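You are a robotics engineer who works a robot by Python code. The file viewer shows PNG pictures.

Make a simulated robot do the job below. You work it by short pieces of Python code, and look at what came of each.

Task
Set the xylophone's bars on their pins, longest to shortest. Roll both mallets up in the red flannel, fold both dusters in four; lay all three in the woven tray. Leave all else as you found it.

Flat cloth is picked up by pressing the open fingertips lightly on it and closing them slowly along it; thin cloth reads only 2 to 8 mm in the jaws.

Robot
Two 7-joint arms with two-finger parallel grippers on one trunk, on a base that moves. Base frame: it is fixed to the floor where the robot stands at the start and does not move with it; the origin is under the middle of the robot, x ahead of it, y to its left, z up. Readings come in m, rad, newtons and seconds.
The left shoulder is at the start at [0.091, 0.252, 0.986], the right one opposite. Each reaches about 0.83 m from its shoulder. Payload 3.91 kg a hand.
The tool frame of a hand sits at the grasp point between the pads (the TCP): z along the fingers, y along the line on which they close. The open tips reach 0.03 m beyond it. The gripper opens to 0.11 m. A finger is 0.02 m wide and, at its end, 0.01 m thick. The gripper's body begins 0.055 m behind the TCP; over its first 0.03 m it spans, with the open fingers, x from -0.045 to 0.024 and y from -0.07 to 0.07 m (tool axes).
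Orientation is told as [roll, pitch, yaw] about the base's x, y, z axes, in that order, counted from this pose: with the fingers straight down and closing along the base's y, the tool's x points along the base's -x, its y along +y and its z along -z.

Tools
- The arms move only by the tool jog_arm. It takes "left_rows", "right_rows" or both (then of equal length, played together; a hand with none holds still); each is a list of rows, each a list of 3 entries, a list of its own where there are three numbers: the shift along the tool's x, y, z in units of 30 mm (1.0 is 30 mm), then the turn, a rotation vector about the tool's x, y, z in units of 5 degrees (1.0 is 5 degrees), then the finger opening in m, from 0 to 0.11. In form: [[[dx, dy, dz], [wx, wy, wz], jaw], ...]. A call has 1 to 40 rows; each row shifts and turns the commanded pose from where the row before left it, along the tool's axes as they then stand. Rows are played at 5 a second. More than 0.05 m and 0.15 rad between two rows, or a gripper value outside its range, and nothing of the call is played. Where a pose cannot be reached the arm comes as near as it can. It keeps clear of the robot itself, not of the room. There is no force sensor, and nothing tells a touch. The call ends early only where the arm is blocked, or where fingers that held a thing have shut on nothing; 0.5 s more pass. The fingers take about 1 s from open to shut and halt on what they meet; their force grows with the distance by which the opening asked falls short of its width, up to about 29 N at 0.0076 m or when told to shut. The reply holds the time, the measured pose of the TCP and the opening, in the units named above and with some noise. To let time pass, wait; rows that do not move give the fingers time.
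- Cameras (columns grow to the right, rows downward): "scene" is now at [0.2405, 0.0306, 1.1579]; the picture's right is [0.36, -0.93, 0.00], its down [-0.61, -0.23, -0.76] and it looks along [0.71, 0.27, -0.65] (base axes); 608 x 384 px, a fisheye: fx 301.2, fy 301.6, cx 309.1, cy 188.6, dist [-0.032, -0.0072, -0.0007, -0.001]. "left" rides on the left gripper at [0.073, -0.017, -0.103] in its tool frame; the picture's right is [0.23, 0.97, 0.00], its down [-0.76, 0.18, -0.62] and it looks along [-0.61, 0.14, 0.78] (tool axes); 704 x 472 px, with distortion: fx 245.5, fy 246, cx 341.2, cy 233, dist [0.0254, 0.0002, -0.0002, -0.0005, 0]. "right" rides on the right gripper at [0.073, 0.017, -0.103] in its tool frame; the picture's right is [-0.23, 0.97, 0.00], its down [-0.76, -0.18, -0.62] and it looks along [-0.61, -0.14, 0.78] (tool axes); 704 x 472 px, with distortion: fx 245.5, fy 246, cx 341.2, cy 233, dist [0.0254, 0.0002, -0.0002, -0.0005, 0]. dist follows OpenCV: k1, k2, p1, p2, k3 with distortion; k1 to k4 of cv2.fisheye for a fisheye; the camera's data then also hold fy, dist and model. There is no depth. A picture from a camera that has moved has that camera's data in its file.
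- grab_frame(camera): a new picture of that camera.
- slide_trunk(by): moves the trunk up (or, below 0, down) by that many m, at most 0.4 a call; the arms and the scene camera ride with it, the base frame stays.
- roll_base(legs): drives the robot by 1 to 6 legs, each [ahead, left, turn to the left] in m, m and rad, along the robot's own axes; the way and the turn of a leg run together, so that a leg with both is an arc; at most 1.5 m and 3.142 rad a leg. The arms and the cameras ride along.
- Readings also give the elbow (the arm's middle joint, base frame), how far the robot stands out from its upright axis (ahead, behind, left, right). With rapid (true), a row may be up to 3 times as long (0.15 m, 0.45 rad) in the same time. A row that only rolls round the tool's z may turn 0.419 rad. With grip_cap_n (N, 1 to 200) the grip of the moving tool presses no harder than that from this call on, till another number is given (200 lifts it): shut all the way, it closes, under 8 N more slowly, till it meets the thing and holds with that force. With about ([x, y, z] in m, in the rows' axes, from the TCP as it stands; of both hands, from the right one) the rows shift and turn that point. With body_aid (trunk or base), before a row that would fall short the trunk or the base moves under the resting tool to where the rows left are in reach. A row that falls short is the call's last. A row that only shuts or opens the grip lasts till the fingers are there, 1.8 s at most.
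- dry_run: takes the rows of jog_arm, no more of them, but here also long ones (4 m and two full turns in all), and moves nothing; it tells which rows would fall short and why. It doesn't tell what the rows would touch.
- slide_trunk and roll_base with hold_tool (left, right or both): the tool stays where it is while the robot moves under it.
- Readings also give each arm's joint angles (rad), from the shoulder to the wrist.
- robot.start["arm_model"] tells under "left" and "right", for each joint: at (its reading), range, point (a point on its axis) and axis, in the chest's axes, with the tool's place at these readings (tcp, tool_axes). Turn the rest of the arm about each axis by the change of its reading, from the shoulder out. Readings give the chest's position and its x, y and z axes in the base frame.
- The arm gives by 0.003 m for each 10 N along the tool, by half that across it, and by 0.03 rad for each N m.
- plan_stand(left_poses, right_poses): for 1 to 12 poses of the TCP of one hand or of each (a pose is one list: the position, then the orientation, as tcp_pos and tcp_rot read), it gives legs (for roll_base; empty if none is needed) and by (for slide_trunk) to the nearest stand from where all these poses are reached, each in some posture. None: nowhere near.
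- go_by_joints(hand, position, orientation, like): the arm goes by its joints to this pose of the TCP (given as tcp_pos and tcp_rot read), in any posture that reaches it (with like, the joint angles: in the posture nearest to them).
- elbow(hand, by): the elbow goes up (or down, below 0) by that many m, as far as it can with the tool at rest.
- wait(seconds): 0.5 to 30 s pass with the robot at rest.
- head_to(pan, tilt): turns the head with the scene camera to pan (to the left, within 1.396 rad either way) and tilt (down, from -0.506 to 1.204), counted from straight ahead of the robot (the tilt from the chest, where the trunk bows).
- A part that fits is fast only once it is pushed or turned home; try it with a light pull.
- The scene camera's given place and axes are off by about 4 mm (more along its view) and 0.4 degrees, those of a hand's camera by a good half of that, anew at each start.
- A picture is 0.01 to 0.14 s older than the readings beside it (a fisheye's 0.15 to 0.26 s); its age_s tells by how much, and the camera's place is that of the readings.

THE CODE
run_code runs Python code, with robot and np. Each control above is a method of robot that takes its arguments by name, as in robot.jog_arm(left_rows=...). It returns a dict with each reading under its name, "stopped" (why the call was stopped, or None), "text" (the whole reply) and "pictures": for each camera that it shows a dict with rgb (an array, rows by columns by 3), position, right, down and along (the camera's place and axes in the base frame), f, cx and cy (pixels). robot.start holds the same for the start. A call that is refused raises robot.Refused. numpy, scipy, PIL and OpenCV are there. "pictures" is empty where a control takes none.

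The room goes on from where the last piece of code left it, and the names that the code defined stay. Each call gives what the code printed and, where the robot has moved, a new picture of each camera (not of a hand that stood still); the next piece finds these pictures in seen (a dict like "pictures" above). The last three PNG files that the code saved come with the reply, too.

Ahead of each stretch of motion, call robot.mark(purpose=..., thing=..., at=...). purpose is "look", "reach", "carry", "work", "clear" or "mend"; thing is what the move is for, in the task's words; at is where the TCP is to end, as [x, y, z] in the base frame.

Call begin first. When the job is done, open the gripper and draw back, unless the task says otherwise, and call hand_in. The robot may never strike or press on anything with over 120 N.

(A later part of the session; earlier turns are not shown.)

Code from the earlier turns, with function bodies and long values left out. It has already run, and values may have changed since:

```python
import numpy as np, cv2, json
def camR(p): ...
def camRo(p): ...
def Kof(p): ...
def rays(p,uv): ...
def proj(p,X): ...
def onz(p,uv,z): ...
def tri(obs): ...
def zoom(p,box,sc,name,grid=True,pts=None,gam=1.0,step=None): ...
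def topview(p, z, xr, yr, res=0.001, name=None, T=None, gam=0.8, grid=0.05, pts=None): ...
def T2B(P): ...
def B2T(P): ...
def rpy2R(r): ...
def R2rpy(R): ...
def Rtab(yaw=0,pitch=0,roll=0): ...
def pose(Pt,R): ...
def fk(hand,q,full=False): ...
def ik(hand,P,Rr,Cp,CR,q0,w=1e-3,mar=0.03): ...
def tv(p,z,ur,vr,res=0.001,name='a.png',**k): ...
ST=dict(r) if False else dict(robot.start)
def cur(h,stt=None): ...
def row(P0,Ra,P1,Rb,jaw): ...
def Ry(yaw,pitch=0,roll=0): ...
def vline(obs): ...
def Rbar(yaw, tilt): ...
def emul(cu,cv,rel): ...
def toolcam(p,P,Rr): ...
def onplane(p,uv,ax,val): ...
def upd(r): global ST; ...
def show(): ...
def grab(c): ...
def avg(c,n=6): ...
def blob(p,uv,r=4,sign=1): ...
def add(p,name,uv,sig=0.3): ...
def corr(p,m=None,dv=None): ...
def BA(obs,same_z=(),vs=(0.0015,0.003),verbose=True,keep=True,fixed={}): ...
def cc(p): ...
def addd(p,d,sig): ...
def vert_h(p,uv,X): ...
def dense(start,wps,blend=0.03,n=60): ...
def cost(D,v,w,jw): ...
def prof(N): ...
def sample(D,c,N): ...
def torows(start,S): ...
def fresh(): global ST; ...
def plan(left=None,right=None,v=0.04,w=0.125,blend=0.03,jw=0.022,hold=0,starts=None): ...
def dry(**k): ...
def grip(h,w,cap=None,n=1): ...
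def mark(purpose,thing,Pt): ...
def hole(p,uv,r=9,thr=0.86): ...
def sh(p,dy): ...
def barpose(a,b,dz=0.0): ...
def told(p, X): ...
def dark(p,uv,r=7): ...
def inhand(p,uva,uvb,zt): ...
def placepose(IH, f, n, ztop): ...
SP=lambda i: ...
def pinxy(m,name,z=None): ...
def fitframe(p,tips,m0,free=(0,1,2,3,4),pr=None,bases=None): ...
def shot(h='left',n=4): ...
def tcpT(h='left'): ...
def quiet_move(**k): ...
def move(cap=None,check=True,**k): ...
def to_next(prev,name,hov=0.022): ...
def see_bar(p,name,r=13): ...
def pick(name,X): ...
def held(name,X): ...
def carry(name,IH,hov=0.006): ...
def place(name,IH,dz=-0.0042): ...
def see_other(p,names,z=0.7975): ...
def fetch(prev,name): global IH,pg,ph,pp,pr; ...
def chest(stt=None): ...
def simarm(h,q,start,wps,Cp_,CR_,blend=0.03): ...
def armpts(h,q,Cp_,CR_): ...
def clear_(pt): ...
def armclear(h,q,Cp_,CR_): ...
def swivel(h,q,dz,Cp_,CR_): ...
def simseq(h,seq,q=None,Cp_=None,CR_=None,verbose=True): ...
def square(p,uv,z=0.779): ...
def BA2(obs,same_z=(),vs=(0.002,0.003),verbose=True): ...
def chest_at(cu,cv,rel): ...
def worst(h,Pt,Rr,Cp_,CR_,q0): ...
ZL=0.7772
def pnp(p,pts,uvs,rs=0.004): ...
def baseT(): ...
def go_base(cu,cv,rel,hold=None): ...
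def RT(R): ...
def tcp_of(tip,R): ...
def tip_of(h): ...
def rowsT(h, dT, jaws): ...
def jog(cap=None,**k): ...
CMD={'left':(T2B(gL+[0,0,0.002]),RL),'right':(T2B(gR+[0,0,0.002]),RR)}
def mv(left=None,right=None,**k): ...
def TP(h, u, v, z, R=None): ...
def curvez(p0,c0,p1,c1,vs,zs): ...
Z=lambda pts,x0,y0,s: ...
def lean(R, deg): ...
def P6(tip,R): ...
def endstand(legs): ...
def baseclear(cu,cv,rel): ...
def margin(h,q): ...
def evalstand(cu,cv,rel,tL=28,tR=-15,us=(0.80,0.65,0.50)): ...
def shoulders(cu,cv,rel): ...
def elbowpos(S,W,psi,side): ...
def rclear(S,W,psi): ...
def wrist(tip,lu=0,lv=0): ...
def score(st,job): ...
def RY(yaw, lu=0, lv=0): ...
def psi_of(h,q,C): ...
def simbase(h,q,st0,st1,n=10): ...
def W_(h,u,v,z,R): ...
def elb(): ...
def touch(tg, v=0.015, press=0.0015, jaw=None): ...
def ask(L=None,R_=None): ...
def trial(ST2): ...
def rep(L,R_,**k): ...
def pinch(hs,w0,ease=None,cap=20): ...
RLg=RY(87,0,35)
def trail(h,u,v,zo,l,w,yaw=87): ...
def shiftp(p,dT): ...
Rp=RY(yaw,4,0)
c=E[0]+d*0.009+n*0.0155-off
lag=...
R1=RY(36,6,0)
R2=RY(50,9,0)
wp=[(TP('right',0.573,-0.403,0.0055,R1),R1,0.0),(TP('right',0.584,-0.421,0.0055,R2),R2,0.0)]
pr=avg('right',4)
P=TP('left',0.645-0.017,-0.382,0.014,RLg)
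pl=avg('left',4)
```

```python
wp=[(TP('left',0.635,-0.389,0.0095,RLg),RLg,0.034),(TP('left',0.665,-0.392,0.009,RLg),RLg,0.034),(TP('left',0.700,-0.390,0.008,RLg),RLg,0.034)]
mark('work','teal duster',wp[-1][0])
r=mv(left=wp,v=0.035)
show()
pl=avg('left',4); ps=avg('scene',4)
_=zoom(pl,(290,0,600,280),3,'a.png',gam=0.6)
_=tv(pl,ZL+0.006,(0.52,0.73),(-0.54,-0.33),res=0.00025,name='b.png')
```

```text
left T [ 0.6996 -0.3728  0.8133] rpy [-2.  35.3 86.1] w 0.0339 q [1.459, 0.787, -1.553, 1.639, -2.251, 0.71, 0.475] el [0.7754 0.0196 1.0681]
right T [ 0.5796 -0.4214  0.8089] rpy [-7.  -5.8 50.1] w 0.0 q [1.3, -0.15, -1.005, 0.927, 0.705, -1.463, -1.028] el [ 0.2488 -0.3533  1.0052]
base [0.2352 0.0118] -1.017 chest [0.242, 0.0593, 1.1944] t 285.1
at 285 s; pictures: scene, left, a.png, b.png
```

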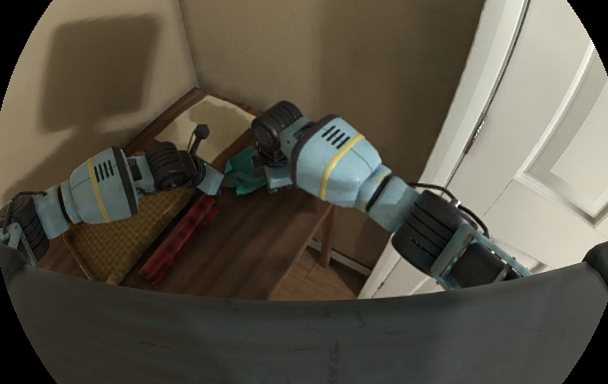

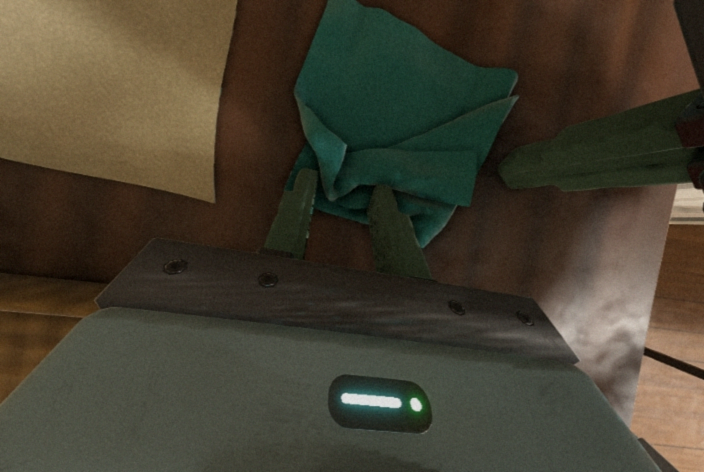

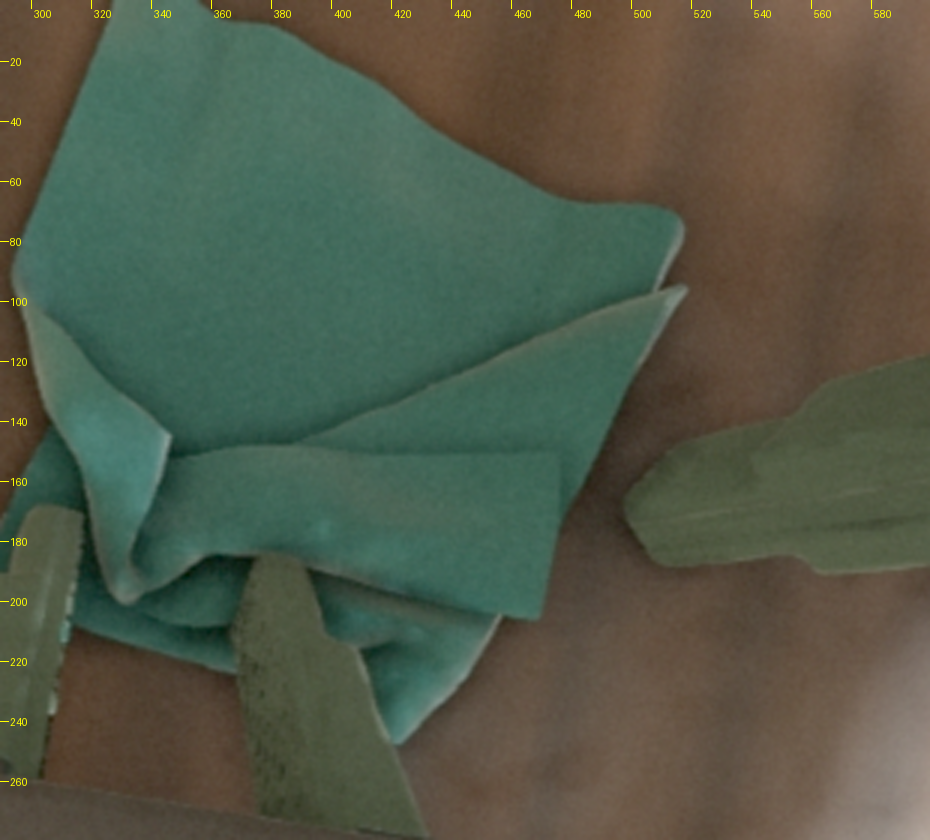

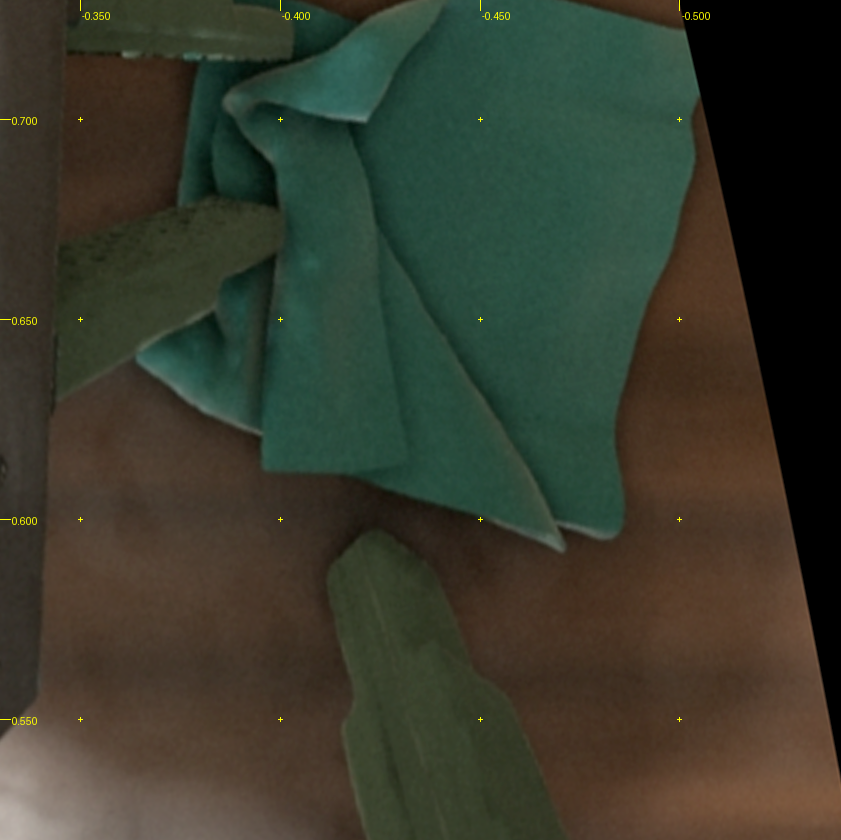

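```python
b0=baseT(); print(b0); elb()
qR=np.array(ST['right_joint angles']); qL=np.array(ST['left_joint angles'])
C0=chest()
Ra=RY(50,5,0); Rb_=RY(80,8,0)
for st in [(0.335,-0.075,-0.95),(0.31,-0.04,-0.9),(0.33,-0.04,-0.8),(0.36,-0.08,-0.8)]:
    print('=====',st,'base clear %.3f'%baseclear(*st),[s.round(2) for s in shoulders(*st)])
    q=simseq('right',[W_('right',0.60,-0.425,0.045,Ra)],qR,*C0,verbose=False)
    q=simbase('right',q,b0,st); C=chest_at(*st)
    q=simseq('right',[W_('right',0.622,-0.42,0.005,Ra),W_('right',0.715,-0.485,0.004,Rb_),W_('right',0.80,-0.39,0.0,RY(0,25))],q,*C)
    ql=simbase('left',qL,b0,st)
    ql=simseq('left',[W_('left',0.655,-0.39,0.005,RLg),W_('left',0.8,-0.38,0.1,RY(45,10,15)),W_('left',1.0,-0.40,0.0,RY(0,20))],ql,*C)
```

```text
(np.float64(0.23519846409282028), np.float64(0.01182211860786064), -1.017)
psi 41 clear 0.101
===== (0.335, -0.075, -0.95) base clear 0.053 [array([0.57, 0.03, 1.19]), array([ 0.16, -0.26,  1.19])]
r base q [ 1.12  0.1  -1.02  1.65  0.7  -1.84 -0.69] el [ 0.29 -0.46  0.95] clear 0.011 err 0.000 psi 40
r [ 0.619 -0.42   0.809] q [ 1.1   0.05 -1.06  1.5   0.65 -1.73 -0.73] el [ 0.3  -0.45  0.95] clear 0.011 err 0.000
r [ 0.711 -0.485  0.808] q [ 1.35 -0.14 -1.1   0.9   0.79 -1.44 -1.46] el [ 0.38 -0.45  1.02] clear 0.020 err 0.000
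r [ 0.787 -0.39   0.801] q [ 1.14 -0.35 -0.9   0.89  0.42 -1.2  -0.05] el [ 0.4  -0.37  0.98] clear 0.053 err 0.000
l base q [ 1.32  0.8  -1.55  2.03 -2.61  0.93  0.8 ] el [ 0.87 -0.01  1.04] clear 0.162 err 0.000 psi -83
l [ 0.655 -0.373  0.81 ] q [ 1.28  0.71 -1.56  2.07 -2.7   1.04  0.88] el [ 0.85 -0.03  1.02] clear 0.162 err 0.000
l [ 0.795 -0.372  0.909] q [ 1.79  0.79 -1.68  1.92 -2.04  1.28 -0.16] el [ 0.89 -0.05  1.14] clear 0.137 err 0.000
l [ 0.99  -0.4    0.808] q [ 1.72  0.52 -1.85  0.97 -1.9   1.12 -1.56] el [ 0.85 -0.13  1.11] clear 0.110 err 0.000
===== (0.31, -0.04, -0.9) base clear 0.063 [array([0.54, 0.08, 1.19]), array([ 0.14, -0.24,  1.19])]
r base q [ 1.16  0.12 -0.97  1.54  0.72 -1.8  -0.75] el [ 0.28 -0.44  0.96] clear 0.029 err 0.000 psi 42
r [ 0.619 -0.42   0.809] q [ 1.15  0.07 -1.01  1.39  0.68 -1.68 -0.79] el [ 0.3  -0.43  0.96] clear 0.029 err 0.000
r [ 0.711 -0.485  0.808] q [ 1.43 -0.19 -1.04  0.64  0.81 -1.35 -1.59] el [ 0.39 -0.41  1.04] clear 0.042 err 0.000
r [ 0.787 -0.39   0.801] q [ 1.27 -0.35 -0.88  0.68  0.53 -1.1  -0.11] el [ 0.4  -0.35  1.01] clear 0.090 err 0.000
l base q [ 1.4   0.69 -1.56  1.84 -2.47  0.86  0.66] el [0.83 0.01 1.04] clear 0.196 err 0.000 psi -83
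l [ 0.655 -0.373  0.81 ] q [ 1.36  0.61 -1.56  1.89 -2.57  0.96  0.77] el [ 0.82 -0.01  1.03] clear 0.196 err 0.000
l [ 0.795 -0.372  0.909] q [ 1.83  0.64 -1.7   1.69 -1.97  1.22 -0.29] el [ 0.85 -0.03  1.15] clear 0.177 err 0.000
l [ 0.99  -0.4    0.808] q [ 1.64  0.08 -1.77  0.15 -1.73  1.05 -2.04] el [ 0.73 -0.17  1.08] clear 0.113 err 0.003
===== (0.33, -0.04, -0.8) base clear 0.059 [array([0.54, 0.1 , 1.19]), array([ 0.18, -0.25,  1.19])]
r base q [ 1.08  0.28 -0.91  1.73  0.74 -1.84 -0.68] el [ 0.29 -0.46  0.95] clear 0.007 err 0.000 psi 43
r [ 0.619 -0.42   0.809] q [ 1.07  0.24 -0.95  1.59  0.69 -1.73 -0.71] el [ 0.3  -0.45  0.95] clear 0.007 err 0.000
r [ 0.711 -0.485  0.808] q [ 1.32  0.08 -1.02  1.04  0.8  -1.47 -1.43] el [ 0.38 -0.45  1.  ] clear 0.017 err 0.000
r [ 0.787 -0.39   0.801] q [ 1.11 -0.16 -0.78  1.06  0.42 -1.27 -0.04] el [ 0.4  -0.37  0.96] clear 0.047 err 0.000
l base q [ 1.42  0.53 -1.58  1.78 -2.46  0.88  0.63] el [0.83 0.01 1.03] clear 0.198 err 0.000 psi -80
l [ 0.655 -0.373  0.81 ] q [ 1.38  0.46 -1.59  1.82 -2.56  0.98  0.74] el [ 0.81 -0.    1.02] clear 0.198 err 0.000
l [ 0.795 -0.372  0.909] q [ 1.84  0.47 -1.72  1.62 -1.95  1.22 -0.3 ] el [ 0.85 -0.03  1.15] clear 0.179 err 0.000
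l [ 0.99  -0.4    0.808] q [ 1.63 -0.08 -1.91  0.05 -1.59  1.05 -2.06] el [ 0.72 -0.16  1.08] clear 0.120 err 0.019
===== (0.36, -0.08, -0.8) base clear 0.069 [array([0.57, 0.06, 1.19]), array([ 0.21, -0.29,  1.19])]
r base q [ 1.    0.31 -0.93  1.9   0.71 -1.9  -0.57] el [ 0.3  -0.49  0.94] clear -0.023 err 0.000 psi 41
r [ 0.619 -0.42   0.809] q [ 0.99  0.27 -0.98  1.77  0.66 -1.79 -0.61] el [ 0.31 -0.48  0.93] clear -0.023 err 0.000
r [ 0.711 -0.485  0.808] q [ 1.24  0.16 -1.05  1.31  0.78 -1.55 -1.28] el [ 0.38 -0.5   0.98] clear -0.013 err 0.000
r [ 0.787 -0.39   0.801] q [ 0.98 -0.13 -0.8   1.29  0.33 -1.37  0.04] el [ 0.4  -0.39  0.93] clear 0.017 err 0.000
l base q [ 1.35  0.6  -1.59  1.95 -2.58  0.96  0.74] el [ 0.86 -0.    1.02] clear 0.167 err 0.000 psi -78
l [ 0.655 -0.373  0.81 ] q [ 1.31  0.51 -1.6   1.99 -2.67  1.07  0.82] el [ 0.84 -0.02  1.01] clear 0.167 err 0.000
l [ 0.795 -0.372  0.909] q [ 1.82  0.56 -1.71  1.83 -2.02  1.27 -0.17] el [ 0.89 -0.05  1.15] clear 0.139 err 0.000
l [ 0.99  -0.4    0.808] q [ 1.72  0.26 -1.88  0.81 -1.86  1.12 -1.61] el [ 0.84 -0.13  1.11] clear 0.110 err 0.000
at 285 s; pictures: none, as the robot has not moved
```

```python
Ra=RY(35,16,0)
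wl=[(TP('left',0.698,-0.385,0.03,RLg),RLg,0.034),(TP('left',0.665,-0.36,0.05,RLg),RLg,0.02)]
wr=[(TP('right',0.59,-0.42,0.034,RY(45,12,0)),RY(45,12,0),0.0),(TP('right',0.636,-0.416,0.034,Ra),Ra,0.0),(TP('right',0.636,-0.416,0.026,Ra),Ra,0.0)]
_=dry(left=wl,right=wr,v=0.05,blend=0.008)
_=dry(right=[(TP('right',0.636,-0.416,0.007,Ra),Ra,0.0)])
```

```text
5 rows: every row is in reach
5 rows: every row is in reach
at 285 s; pictures: scene
```

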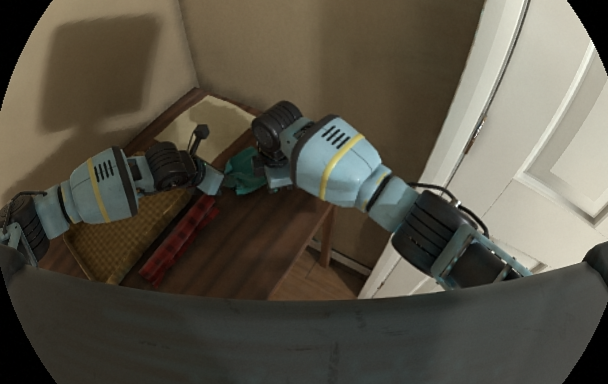

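```python
show()
wl=[(TP('left',0.698,-0.383,0.03,RLg),RLg,0.034),(TP('left',0.66,-0.345,0.05,RLg),RLg,0.02)]
mark('mend','teal duster',wr[-1][0])
r=mv(left=wl,right=wr,v=0.05,blend=0.008)
show()
pl=avg('left',4); pr=avg('right',4)
_=zoom(pl,(180,0,520,260),3,'a.png',gam=0.6)
_=zoom(pr,(200,100,480,290),4,'b.png',gam=0.6)
_=tv(pl,ZL+0.008,(0.56,0.78),(-0.55,-0.33),res=0.00025,name='c.png')
```

```text
left T [ 0.6996 -0.3728  0.8133] rpy [-2.  35.3 86.1] w 0.0339 q [1.459, 0.787, -1.553, 1.639, -2.251, 0.71, 0.475] el [0.7754 0.0196 1.0681]
right T [ 0.5796 -0.4214  0.8089] rpy [-7.  -5.8 50.1] w 0.0 q [1.3, -0.15, -1.005, 0.927, 0.705, -1.463, -1.028] el [ 0.2488 -0.3533  1.0052]
base [0.2352 0.0118] -1.017 chest [0.242, 0.0593, 1.1944] t 285.1
left T [ 0.6594 -0.3276  0.8553] rpy [-2.2 34.8 86. ] w 0.0189 q [1.471, 0.901, -1.539, 1.946, -2.36, 0.866, 0.653] el [0.7876 0.0525 1.0839]
right T [ 0.6284 -0.4158  0.8293] rpy [ -9.4 -12.9  36.1] w 0.0 q [1.34, -0.265, -0.925, 0.773, 0.661, -1.337, -0.826] el [ 0.2784 -0.3354  1.0252]
base [0.2352 0.0118] -1.017 chest [0.2419, 0.0594, 1.195] t 286.7
at 287 s; pictures: scene, right, left, a.png, b.png, c.png
```

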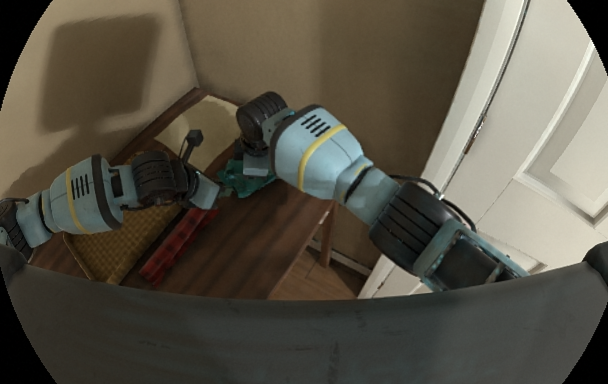

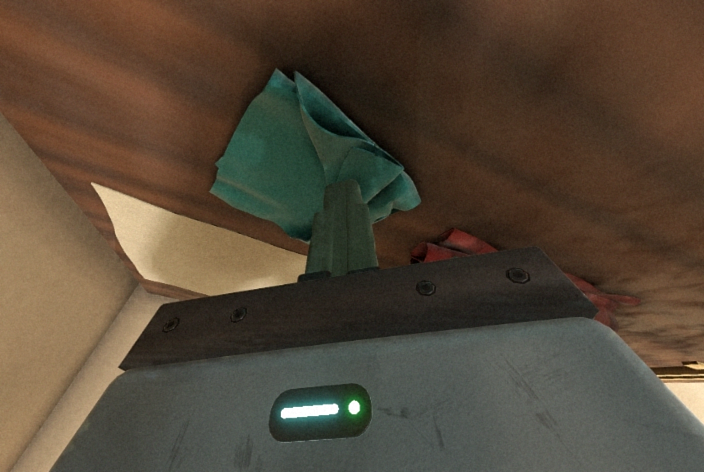

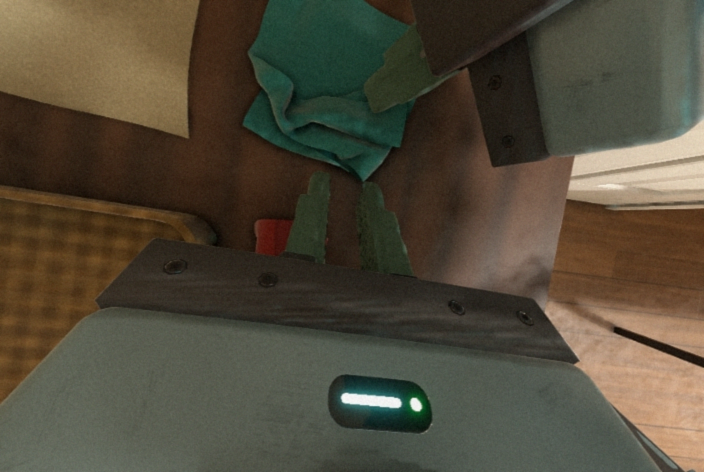

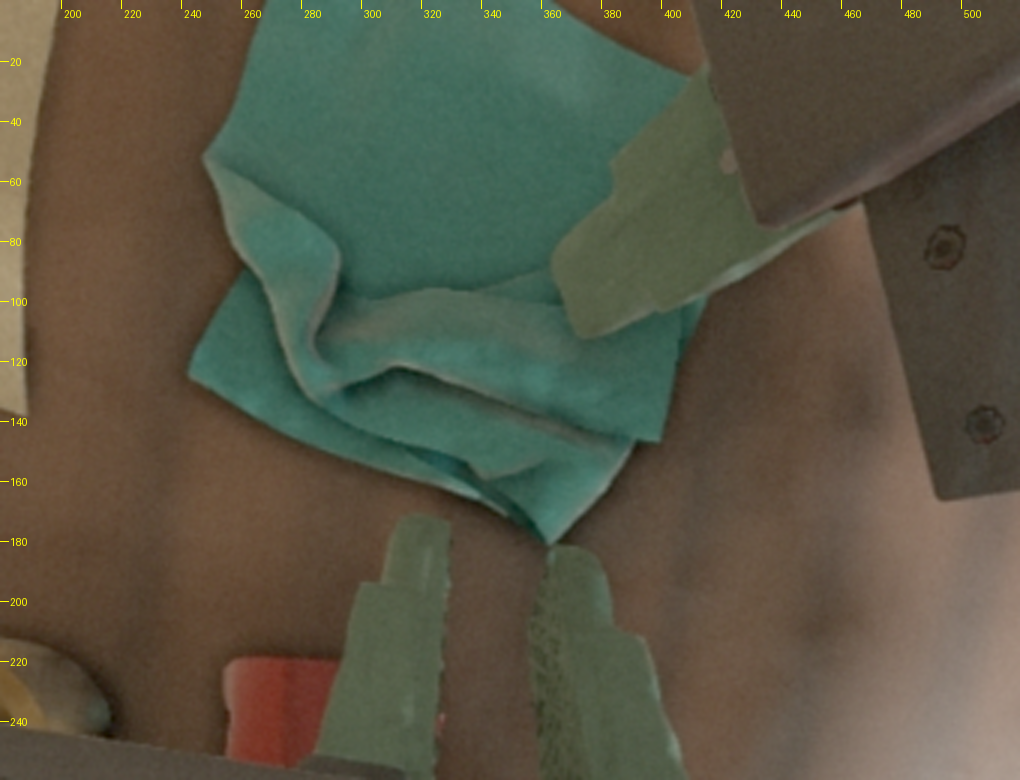

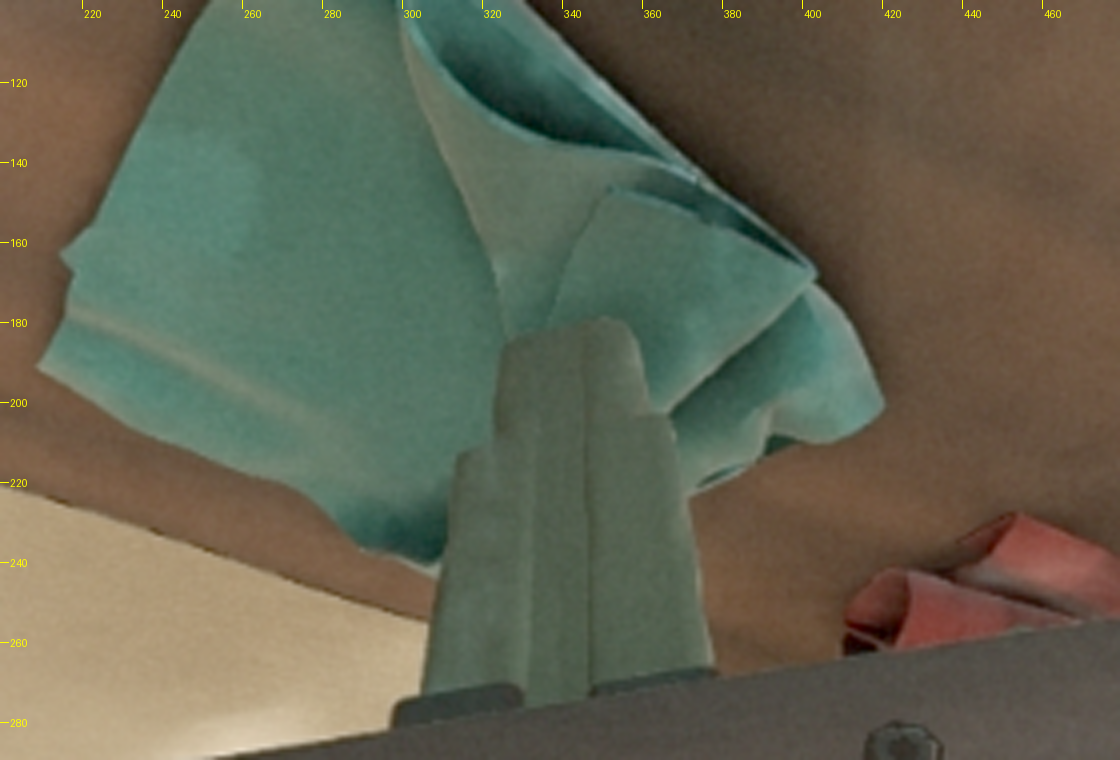

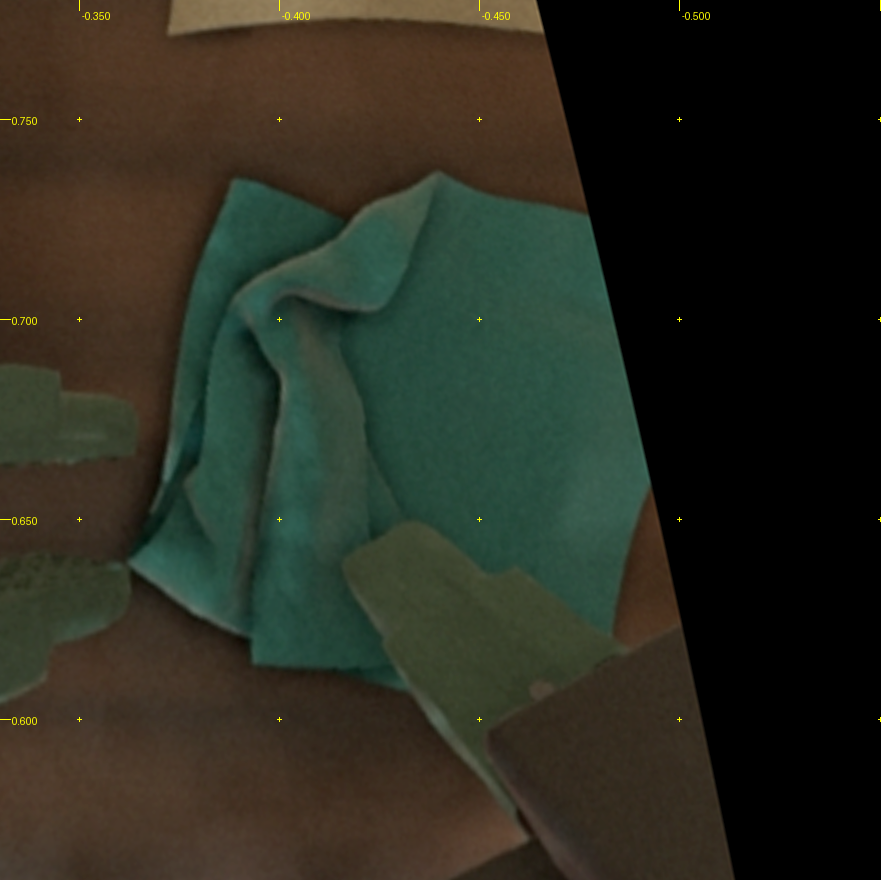

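```python
for z in (0.010,0.016,0.022):
    print(z,B2T(onz(pr,np.array([[352,146],[403,168],[338,178]],float),0.774+z))[:,:2].round(4).tolist())
print(tip_of('right'))
```

```text
0.01 [[0.6137, -0.4202], [0.6144, -0.3859], [0.6395, -0.4193]]
0.016 [[0.6099, -0.4214], [0.6105, -0.3887], [0.6344, -0.4204]]
0.022 [[0.606, -0.4225], [0.6066, -0.3915], [0.6293, -0.4216]]
[ 0.6366 -0.4158  0.8006]
at 287 s; pictures: none, as the robot has not moved
```

```python
Rb_=RY(35,9,0)
mark('mend','teal duster',TP('right',0.55,-0.413,0.0055,Rb_))
lag=touch({'right':(0.632,-0.413,0.0065,Ra)},v=0.025)
r=mv(right=[(TP('right',0.55,-0.413,0.0055,Rb_),Rb_,0.0)],left=[(TP('left',0.585,-0.35,0.04,RLg),RLg,0.02)],v=0.045)
show(); print('lag',cur('right')[0][2]-CMD['right'][0][2])
pl=avg('left',4); pr=avg('right',4)
_=zoom(pl,(180,0,520,260),3,'a.png',gam=0.6)
_=zoom(pr,(200,100,480,290),4,'b.png',gam=0.6)
_=tv(pl,ZL+0.008,(0.48,0.70),(-0.55,-0.33),res=0.00025,name='c.png')
```

```text
lag {'right': np.float64(0.1)}
left T [ 0.5851 -0.3329  0.8455] rpy [-2.3 34.8 86.1] w 0.0189 q [1.417, 0.764, -1.548, 2.023, -2.534, 1.014, 0.85] el [0.7696 0.0173 1.057 ]
right T [ 0.5453 -0.4126  0.8097] rpy [-5.2 -7.6 35.2] w 0.0 q [1.206, -0.045, -0.977, 1.169, 0.67, -1.555, -0.719] el [ 0.2117 -0.3608  0.9769]
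base [0.2352 0.0118] -1.017 chest [0.242, 0.0595, 1.1946] t 288.7
lag 0.0007031153808649826
at 289 s; pictures: scene, right, left, a.png, b.png, c.png
```

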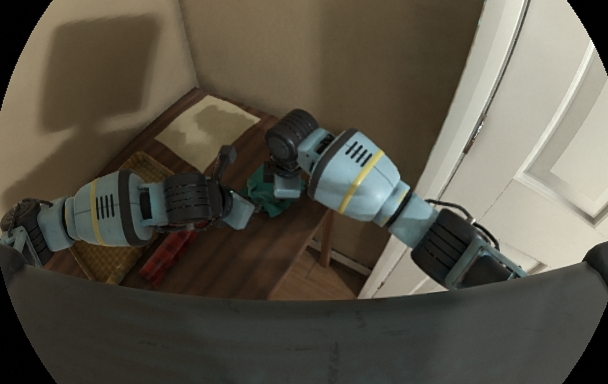

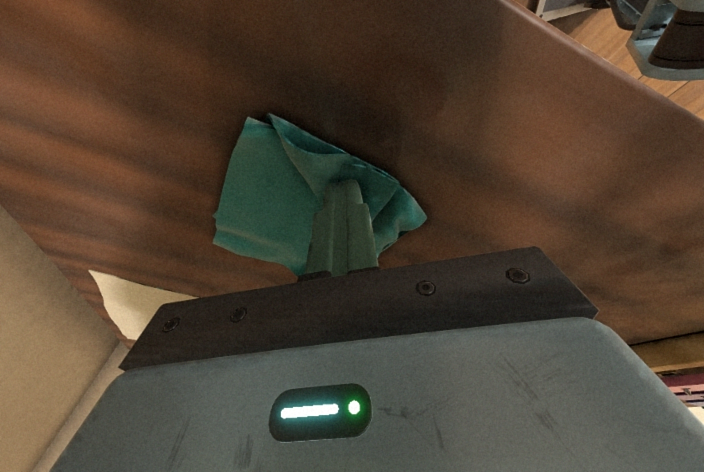

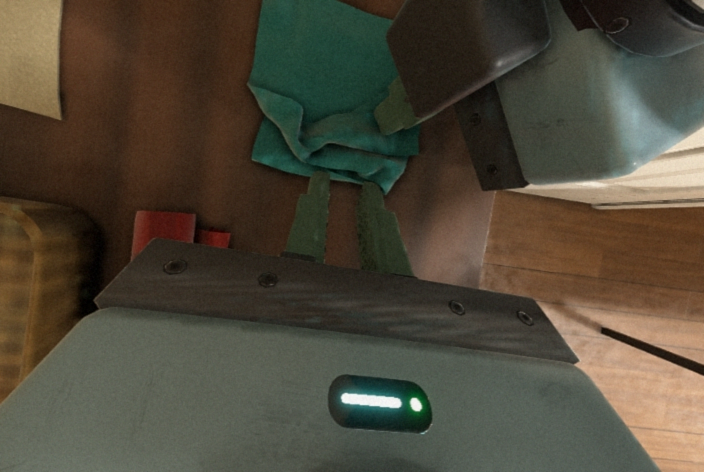

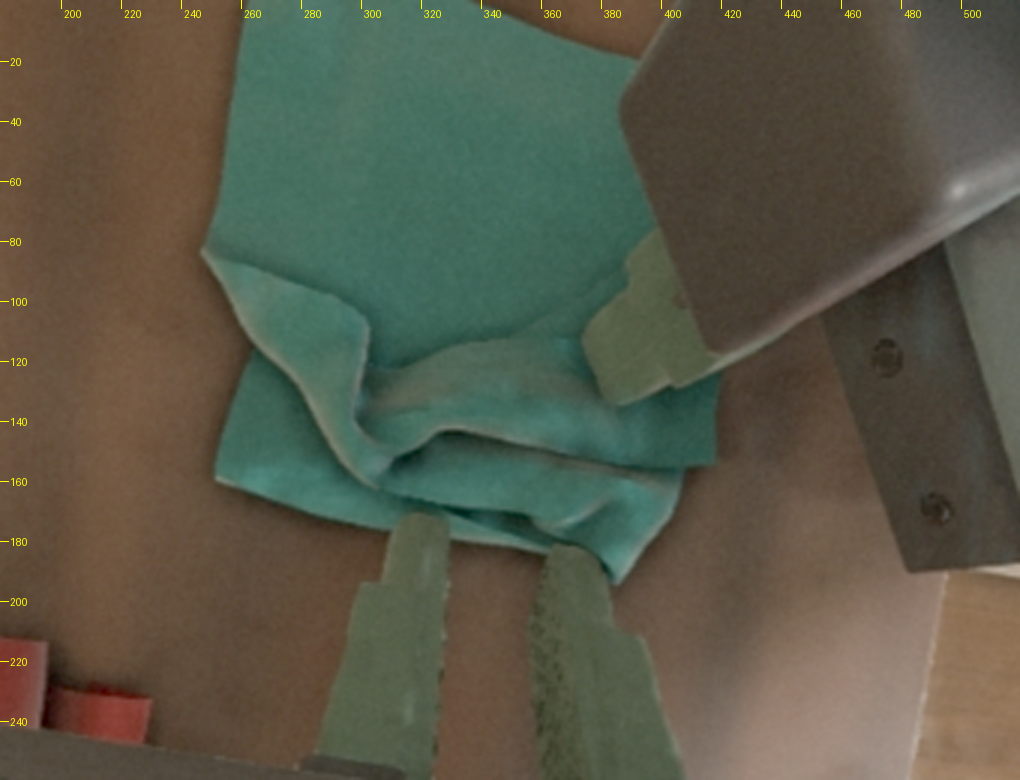

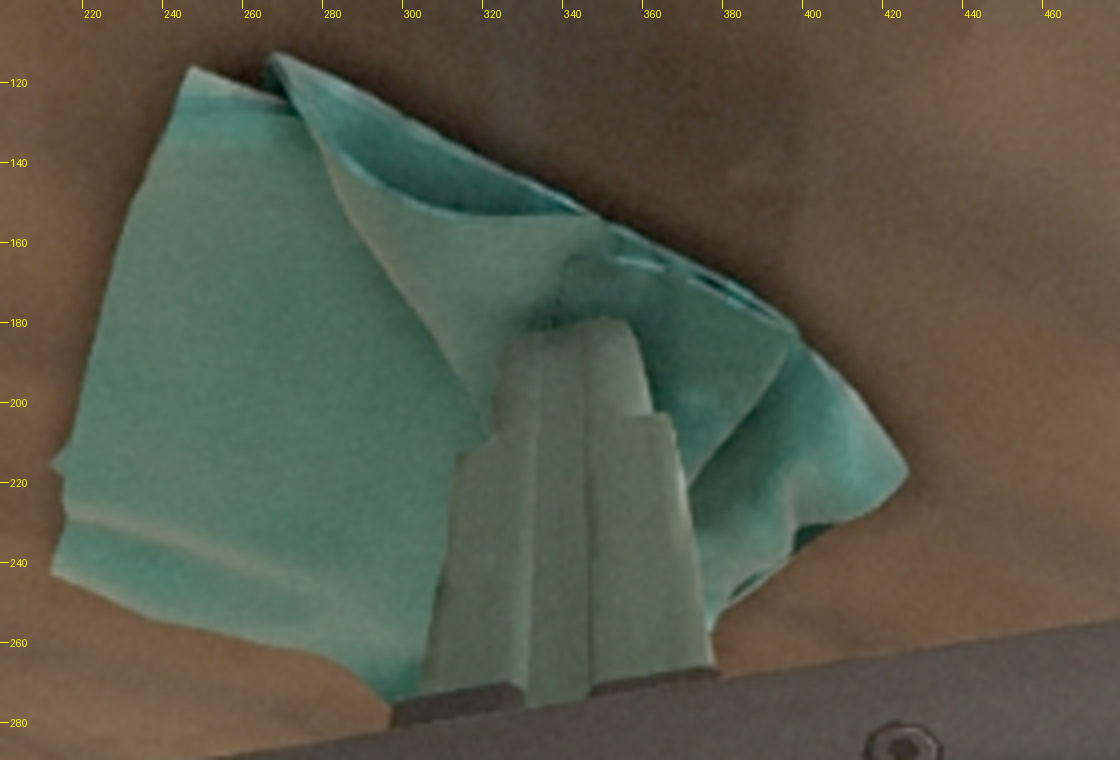

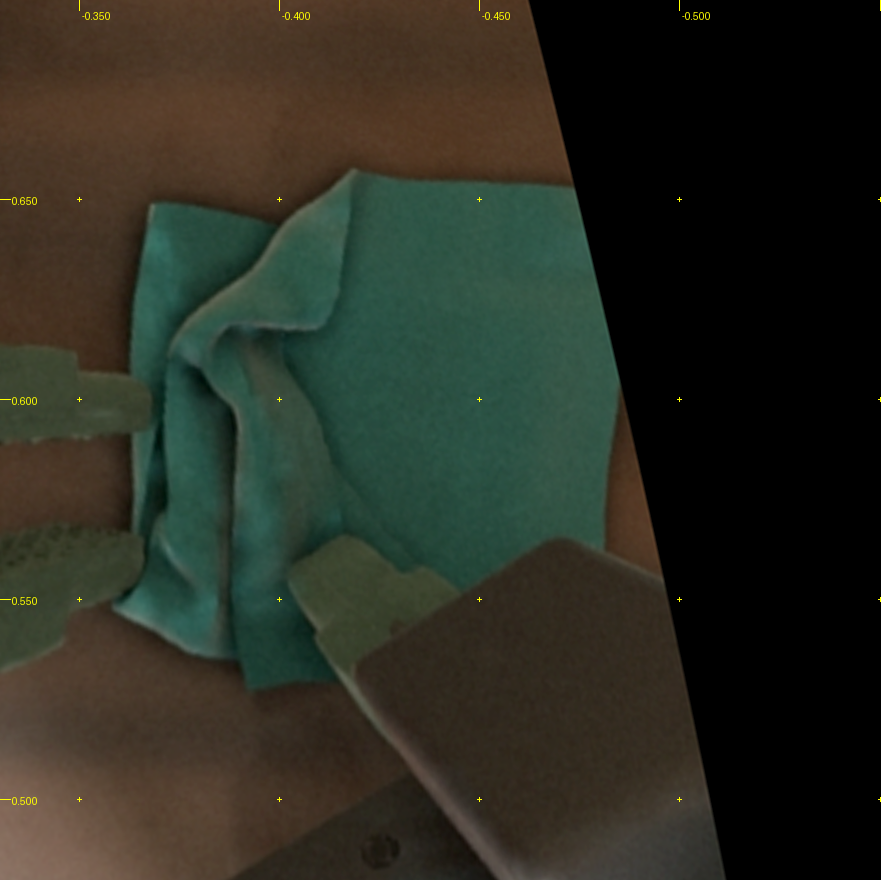

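```python
def boxpts(P,R,n=7):
    pts=[]
    for (x0,x1,y0,y1,z0,z1) in ((-0.045,0.024,-0.07,0.07,-0.085,-0.055),(-0.05,0.05,-0.06,0.06,-0.17,-0.085),(0.05,0.095,-0.035,0.035,-0.13,-0.085),(-0.01,0.01,-0.022,0.022,-0.055,0.03)):
        g=np.stack(np.meshgrid(np.linspace(x0,x1,n),np.linspace(y0,y1,2*n),np.linspace(z0,z1,n)),-1).reshape(-1,3); pts.append(g)
    return P+np.concatenate(pts)@R.T
from scipy.spatial import cKDTree
def gap(Pl,Rl,Pr,Rr):
    a=boxpts(T2B(Pl),Rl); b=boxpts(T2B(Pr),Rr); d,i=cKDTree(a).query(b); k=d.argmin(); return round(d[k],3),B2T(b[k]).round(3)
print('now',gap(B2T(cur('left')[0]),cur('left')[1],B2T(cur('right')[0]),cur('right')[1]))
for ll,(ry,rl,rv) in ((35,(35,9,0)),(42,(35,9,0)),(42,(35,9,-10)),(45,(45,9,-12)),(40,(50,9,-12))):
    Rl=RY(87,0,ll); Rr=RY(ry,rl,rv)
    print(ll,ry,rl,rv,gap(TP('left',0.567,-0.3805,0.006,Rl),Rl,TP('right',0.55,-0.413,0.0055,Rr),Rr))
    _=dry(left=[(TP('left',0.567,-0.3805,0.008,Rl),Rl,0.02)],right=[(TP('right',0.55,-0.413,0.0055,Rr),Rr,0.0)])
```

```text
now (np.float64(0.004), array([ 0.543, -0.358,  0.967]))
35 35 9 0 (np.float64(0.001), array([ 0.565, -0.381,  0.927]))
3 rows: every row is in reach
42 35 9 0 (np.float64(0.002), array([ 0.539, -0.339,  0.869]))
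3 rows: every row is in reach
42 35 9 -10 (np.float64(0.002), array([ 0.532, -0.364,  0.947]))
3 rows: every row is in reach
45 45 9 -12 (np.float64(0.007), array([ 0.521, -0.366,  0.933]))
4 rows: every row is in reach
40 50 9 -12 (np.float64(0.003), array([ 0.528, -0.379,  0.931]))
5 rows: every row is in reach
at 289 s; pictures: scene
```

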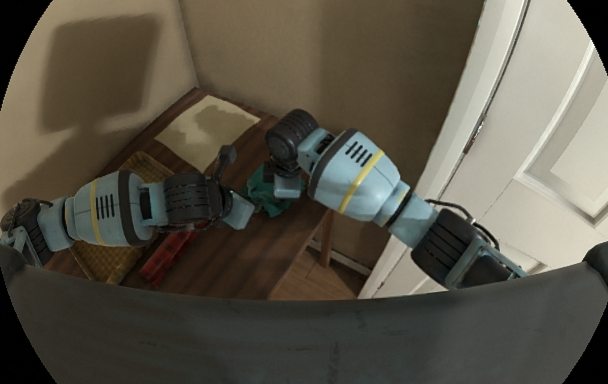

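```python
RLp=RY(87,0,45); Rr=RY(38,9,-5)
mark('mend','teal duster',TP('left',0.568,-0.380,0.006,RLp))
r=mv(left=[(TP('left',0.570,-0.377,0.03,RLp),RLp,0.02),(TP('left',0.568,-0.380,0.0085,RLp),RLp,0.02)],right=[(TP('right',0.55,-0.413,0.0065,Rr),Rr,0.0)],v=0.03,blend=0.008)
print('lag',{h:round(1000*(cur(h)[0][2]-CMD[h][0][2]),1) for h in('left','right')})
lag=touch({'left':(0.568,-0.380,0.004,RLp)},v=0.015)
show()
pl=avg('left',4); pr=avg('right',4)
_=zoom(pl,(200,0,540,280),3,'a.png',gam=0.6)
_=zoom(pr,(200,100,480,290),4,'b.png',gam=0.6)
```

```text
lag {'left': np.float64(1.1), 'right': np.float64(0.3)}
lag {'left': np.float64(4.3)}
left T [ 0.5679 -0.3588  0.8096] rpy [-3.  45.4 85.5] w 0.0189 q [1.211, 0.691, -1.459, 1.918, -2.857, 0.867, 0.916] el [0.743  0.0235 1.005 ]
right T [ 0.5454 -0.4148  0.8106] rpy [ -1.4 -10.1  37.6] w 0.0 q [1.225, -0.054, -0.944, 1.108, 0.747, -1.56, -0.815] el [ 0.2164 -0.3631  0.9819]
base [0.2352 0.0118] -1.017 chest [0.2418, 0.0596, 1.194] t 291.1
at 291 s; pictures: scene, right, left, a.png, b.png
```

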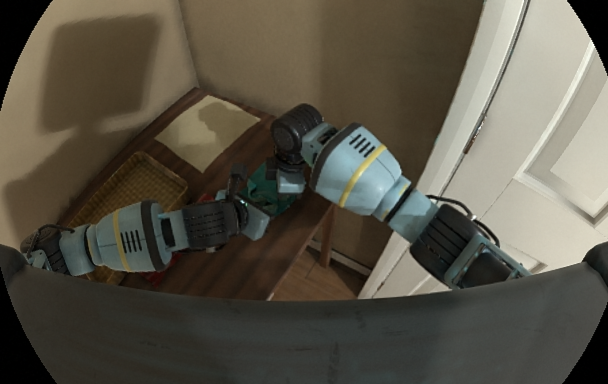

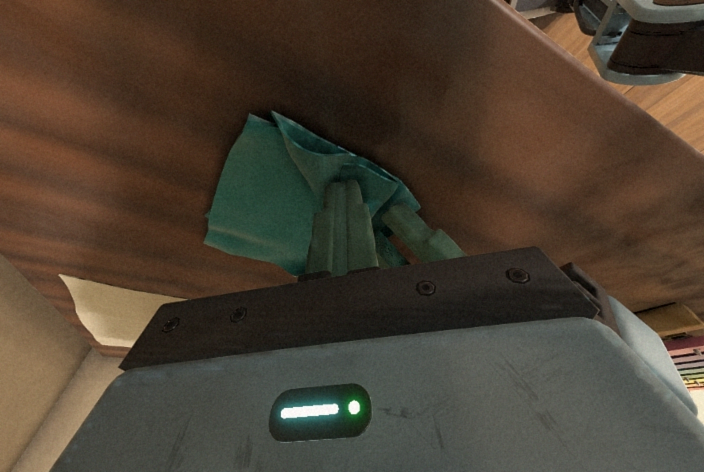

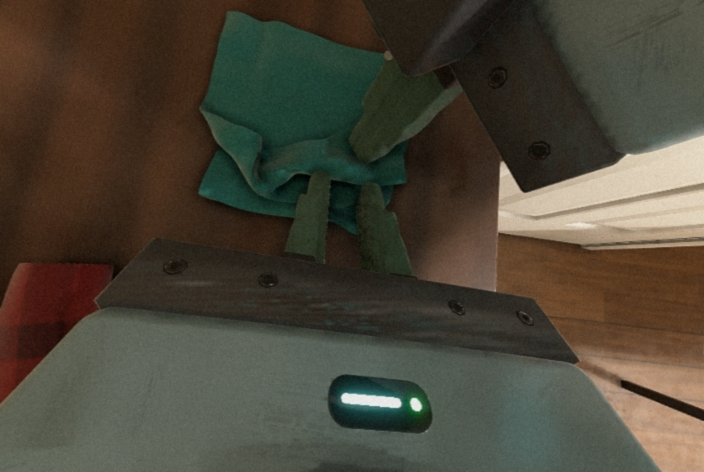

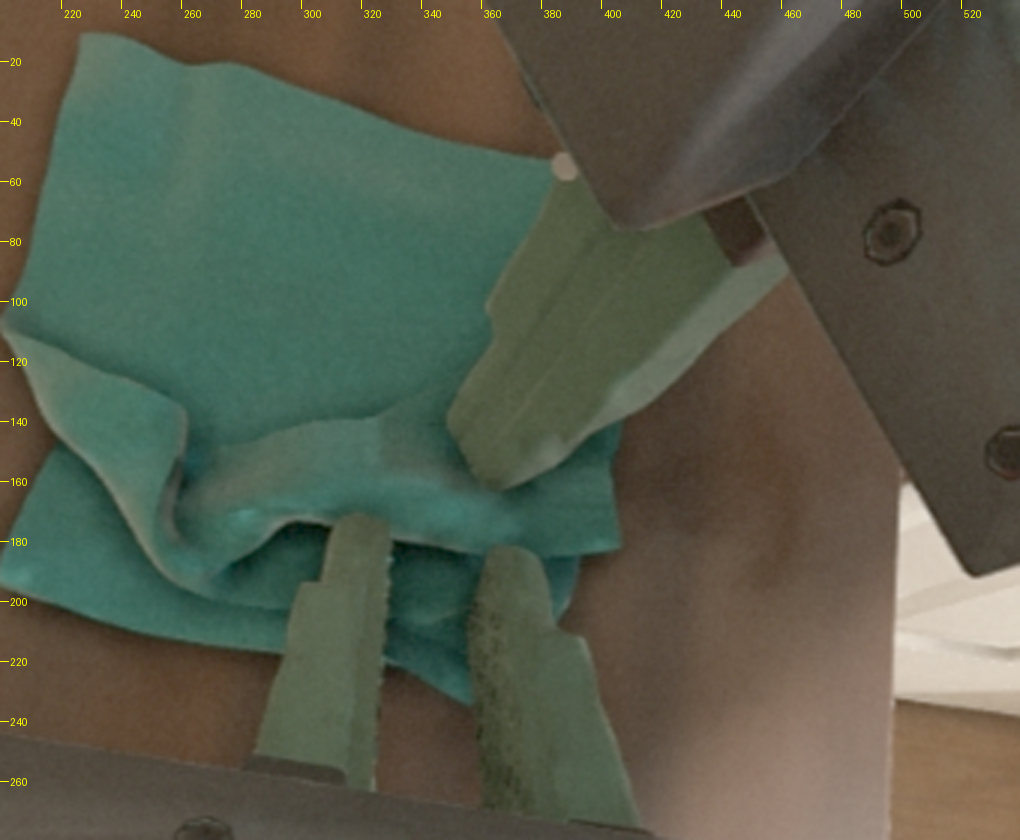

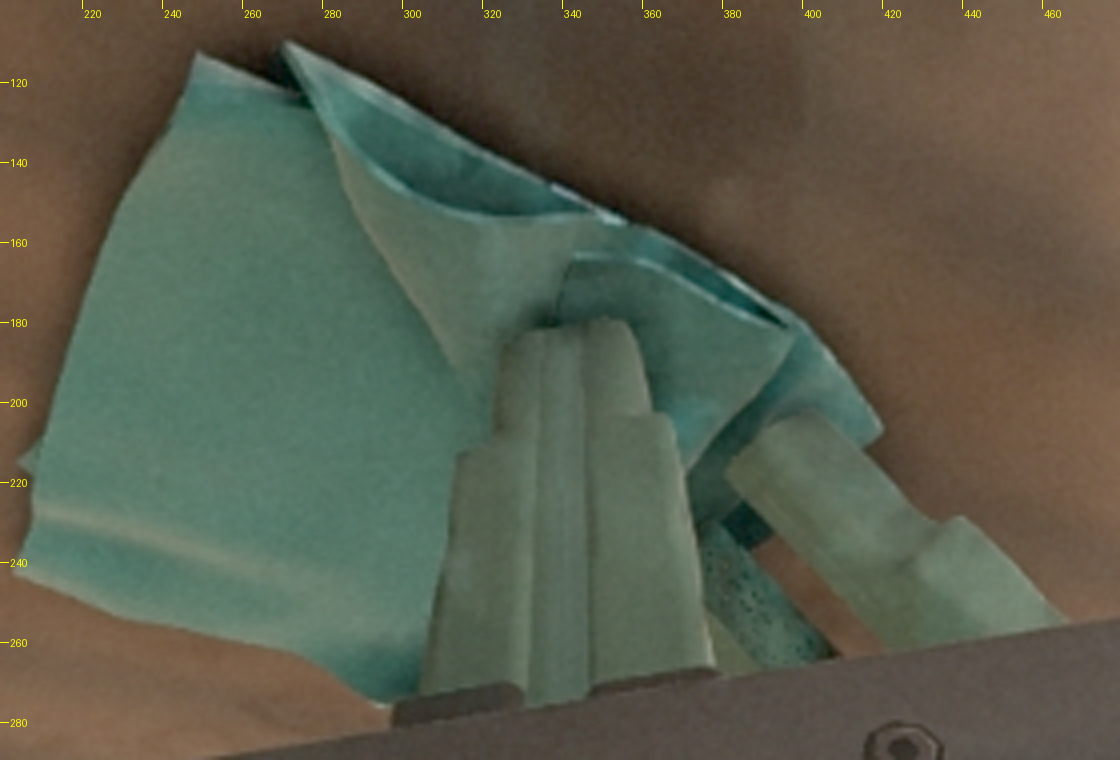

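```python
R1=RY(46,10,0); R2=RY(56,12,2)
wp=[(TP('right',0.556,-0.427,0.0065,R1),R1,0.0),(TP('right',0.568,-0.442,0.006,R2),R2,0.0)]
mark('mend','teal duster',wp[-1][0])
r=mv(right=wp,v=0.03)
show(); print('lag',cur('right')[0][2]-CMD['right'][0][2])
pl=avg('left',4); pr=avg('right',4)
_=zoom(pl,(180,0,480,260),4,'a.png',gam=0.6)
_=zoom(pr,(200,80,500,290),4,'b.png',gam=0.6)
```

```text
left T [ 0.5677 -0.3588  0.8095] rpy [-3.  45.4 85.5] w 0.0189 q [1.211, 0.691, -1.459, 1.918, -2.859, 0.867, 0.918] el [0.743  0.0235 1.005 ]
right T [ 0.5622 -0.4401  0.8104] rpy [-11.1  -5.   56.6] w 0.0 q [1.281, -0.049, -1.028, 1.059, 0.717, -1.435, -1.121] el [ 0.22   -0.3716  0.995 ]
base [0.2352 0.0118] -1.017 chest [0.2417, 0.0596, 1.194] t 292.6
lag 0.0012051860892058341
at 293 s; pictures: scene, right, a.png, b.png
```

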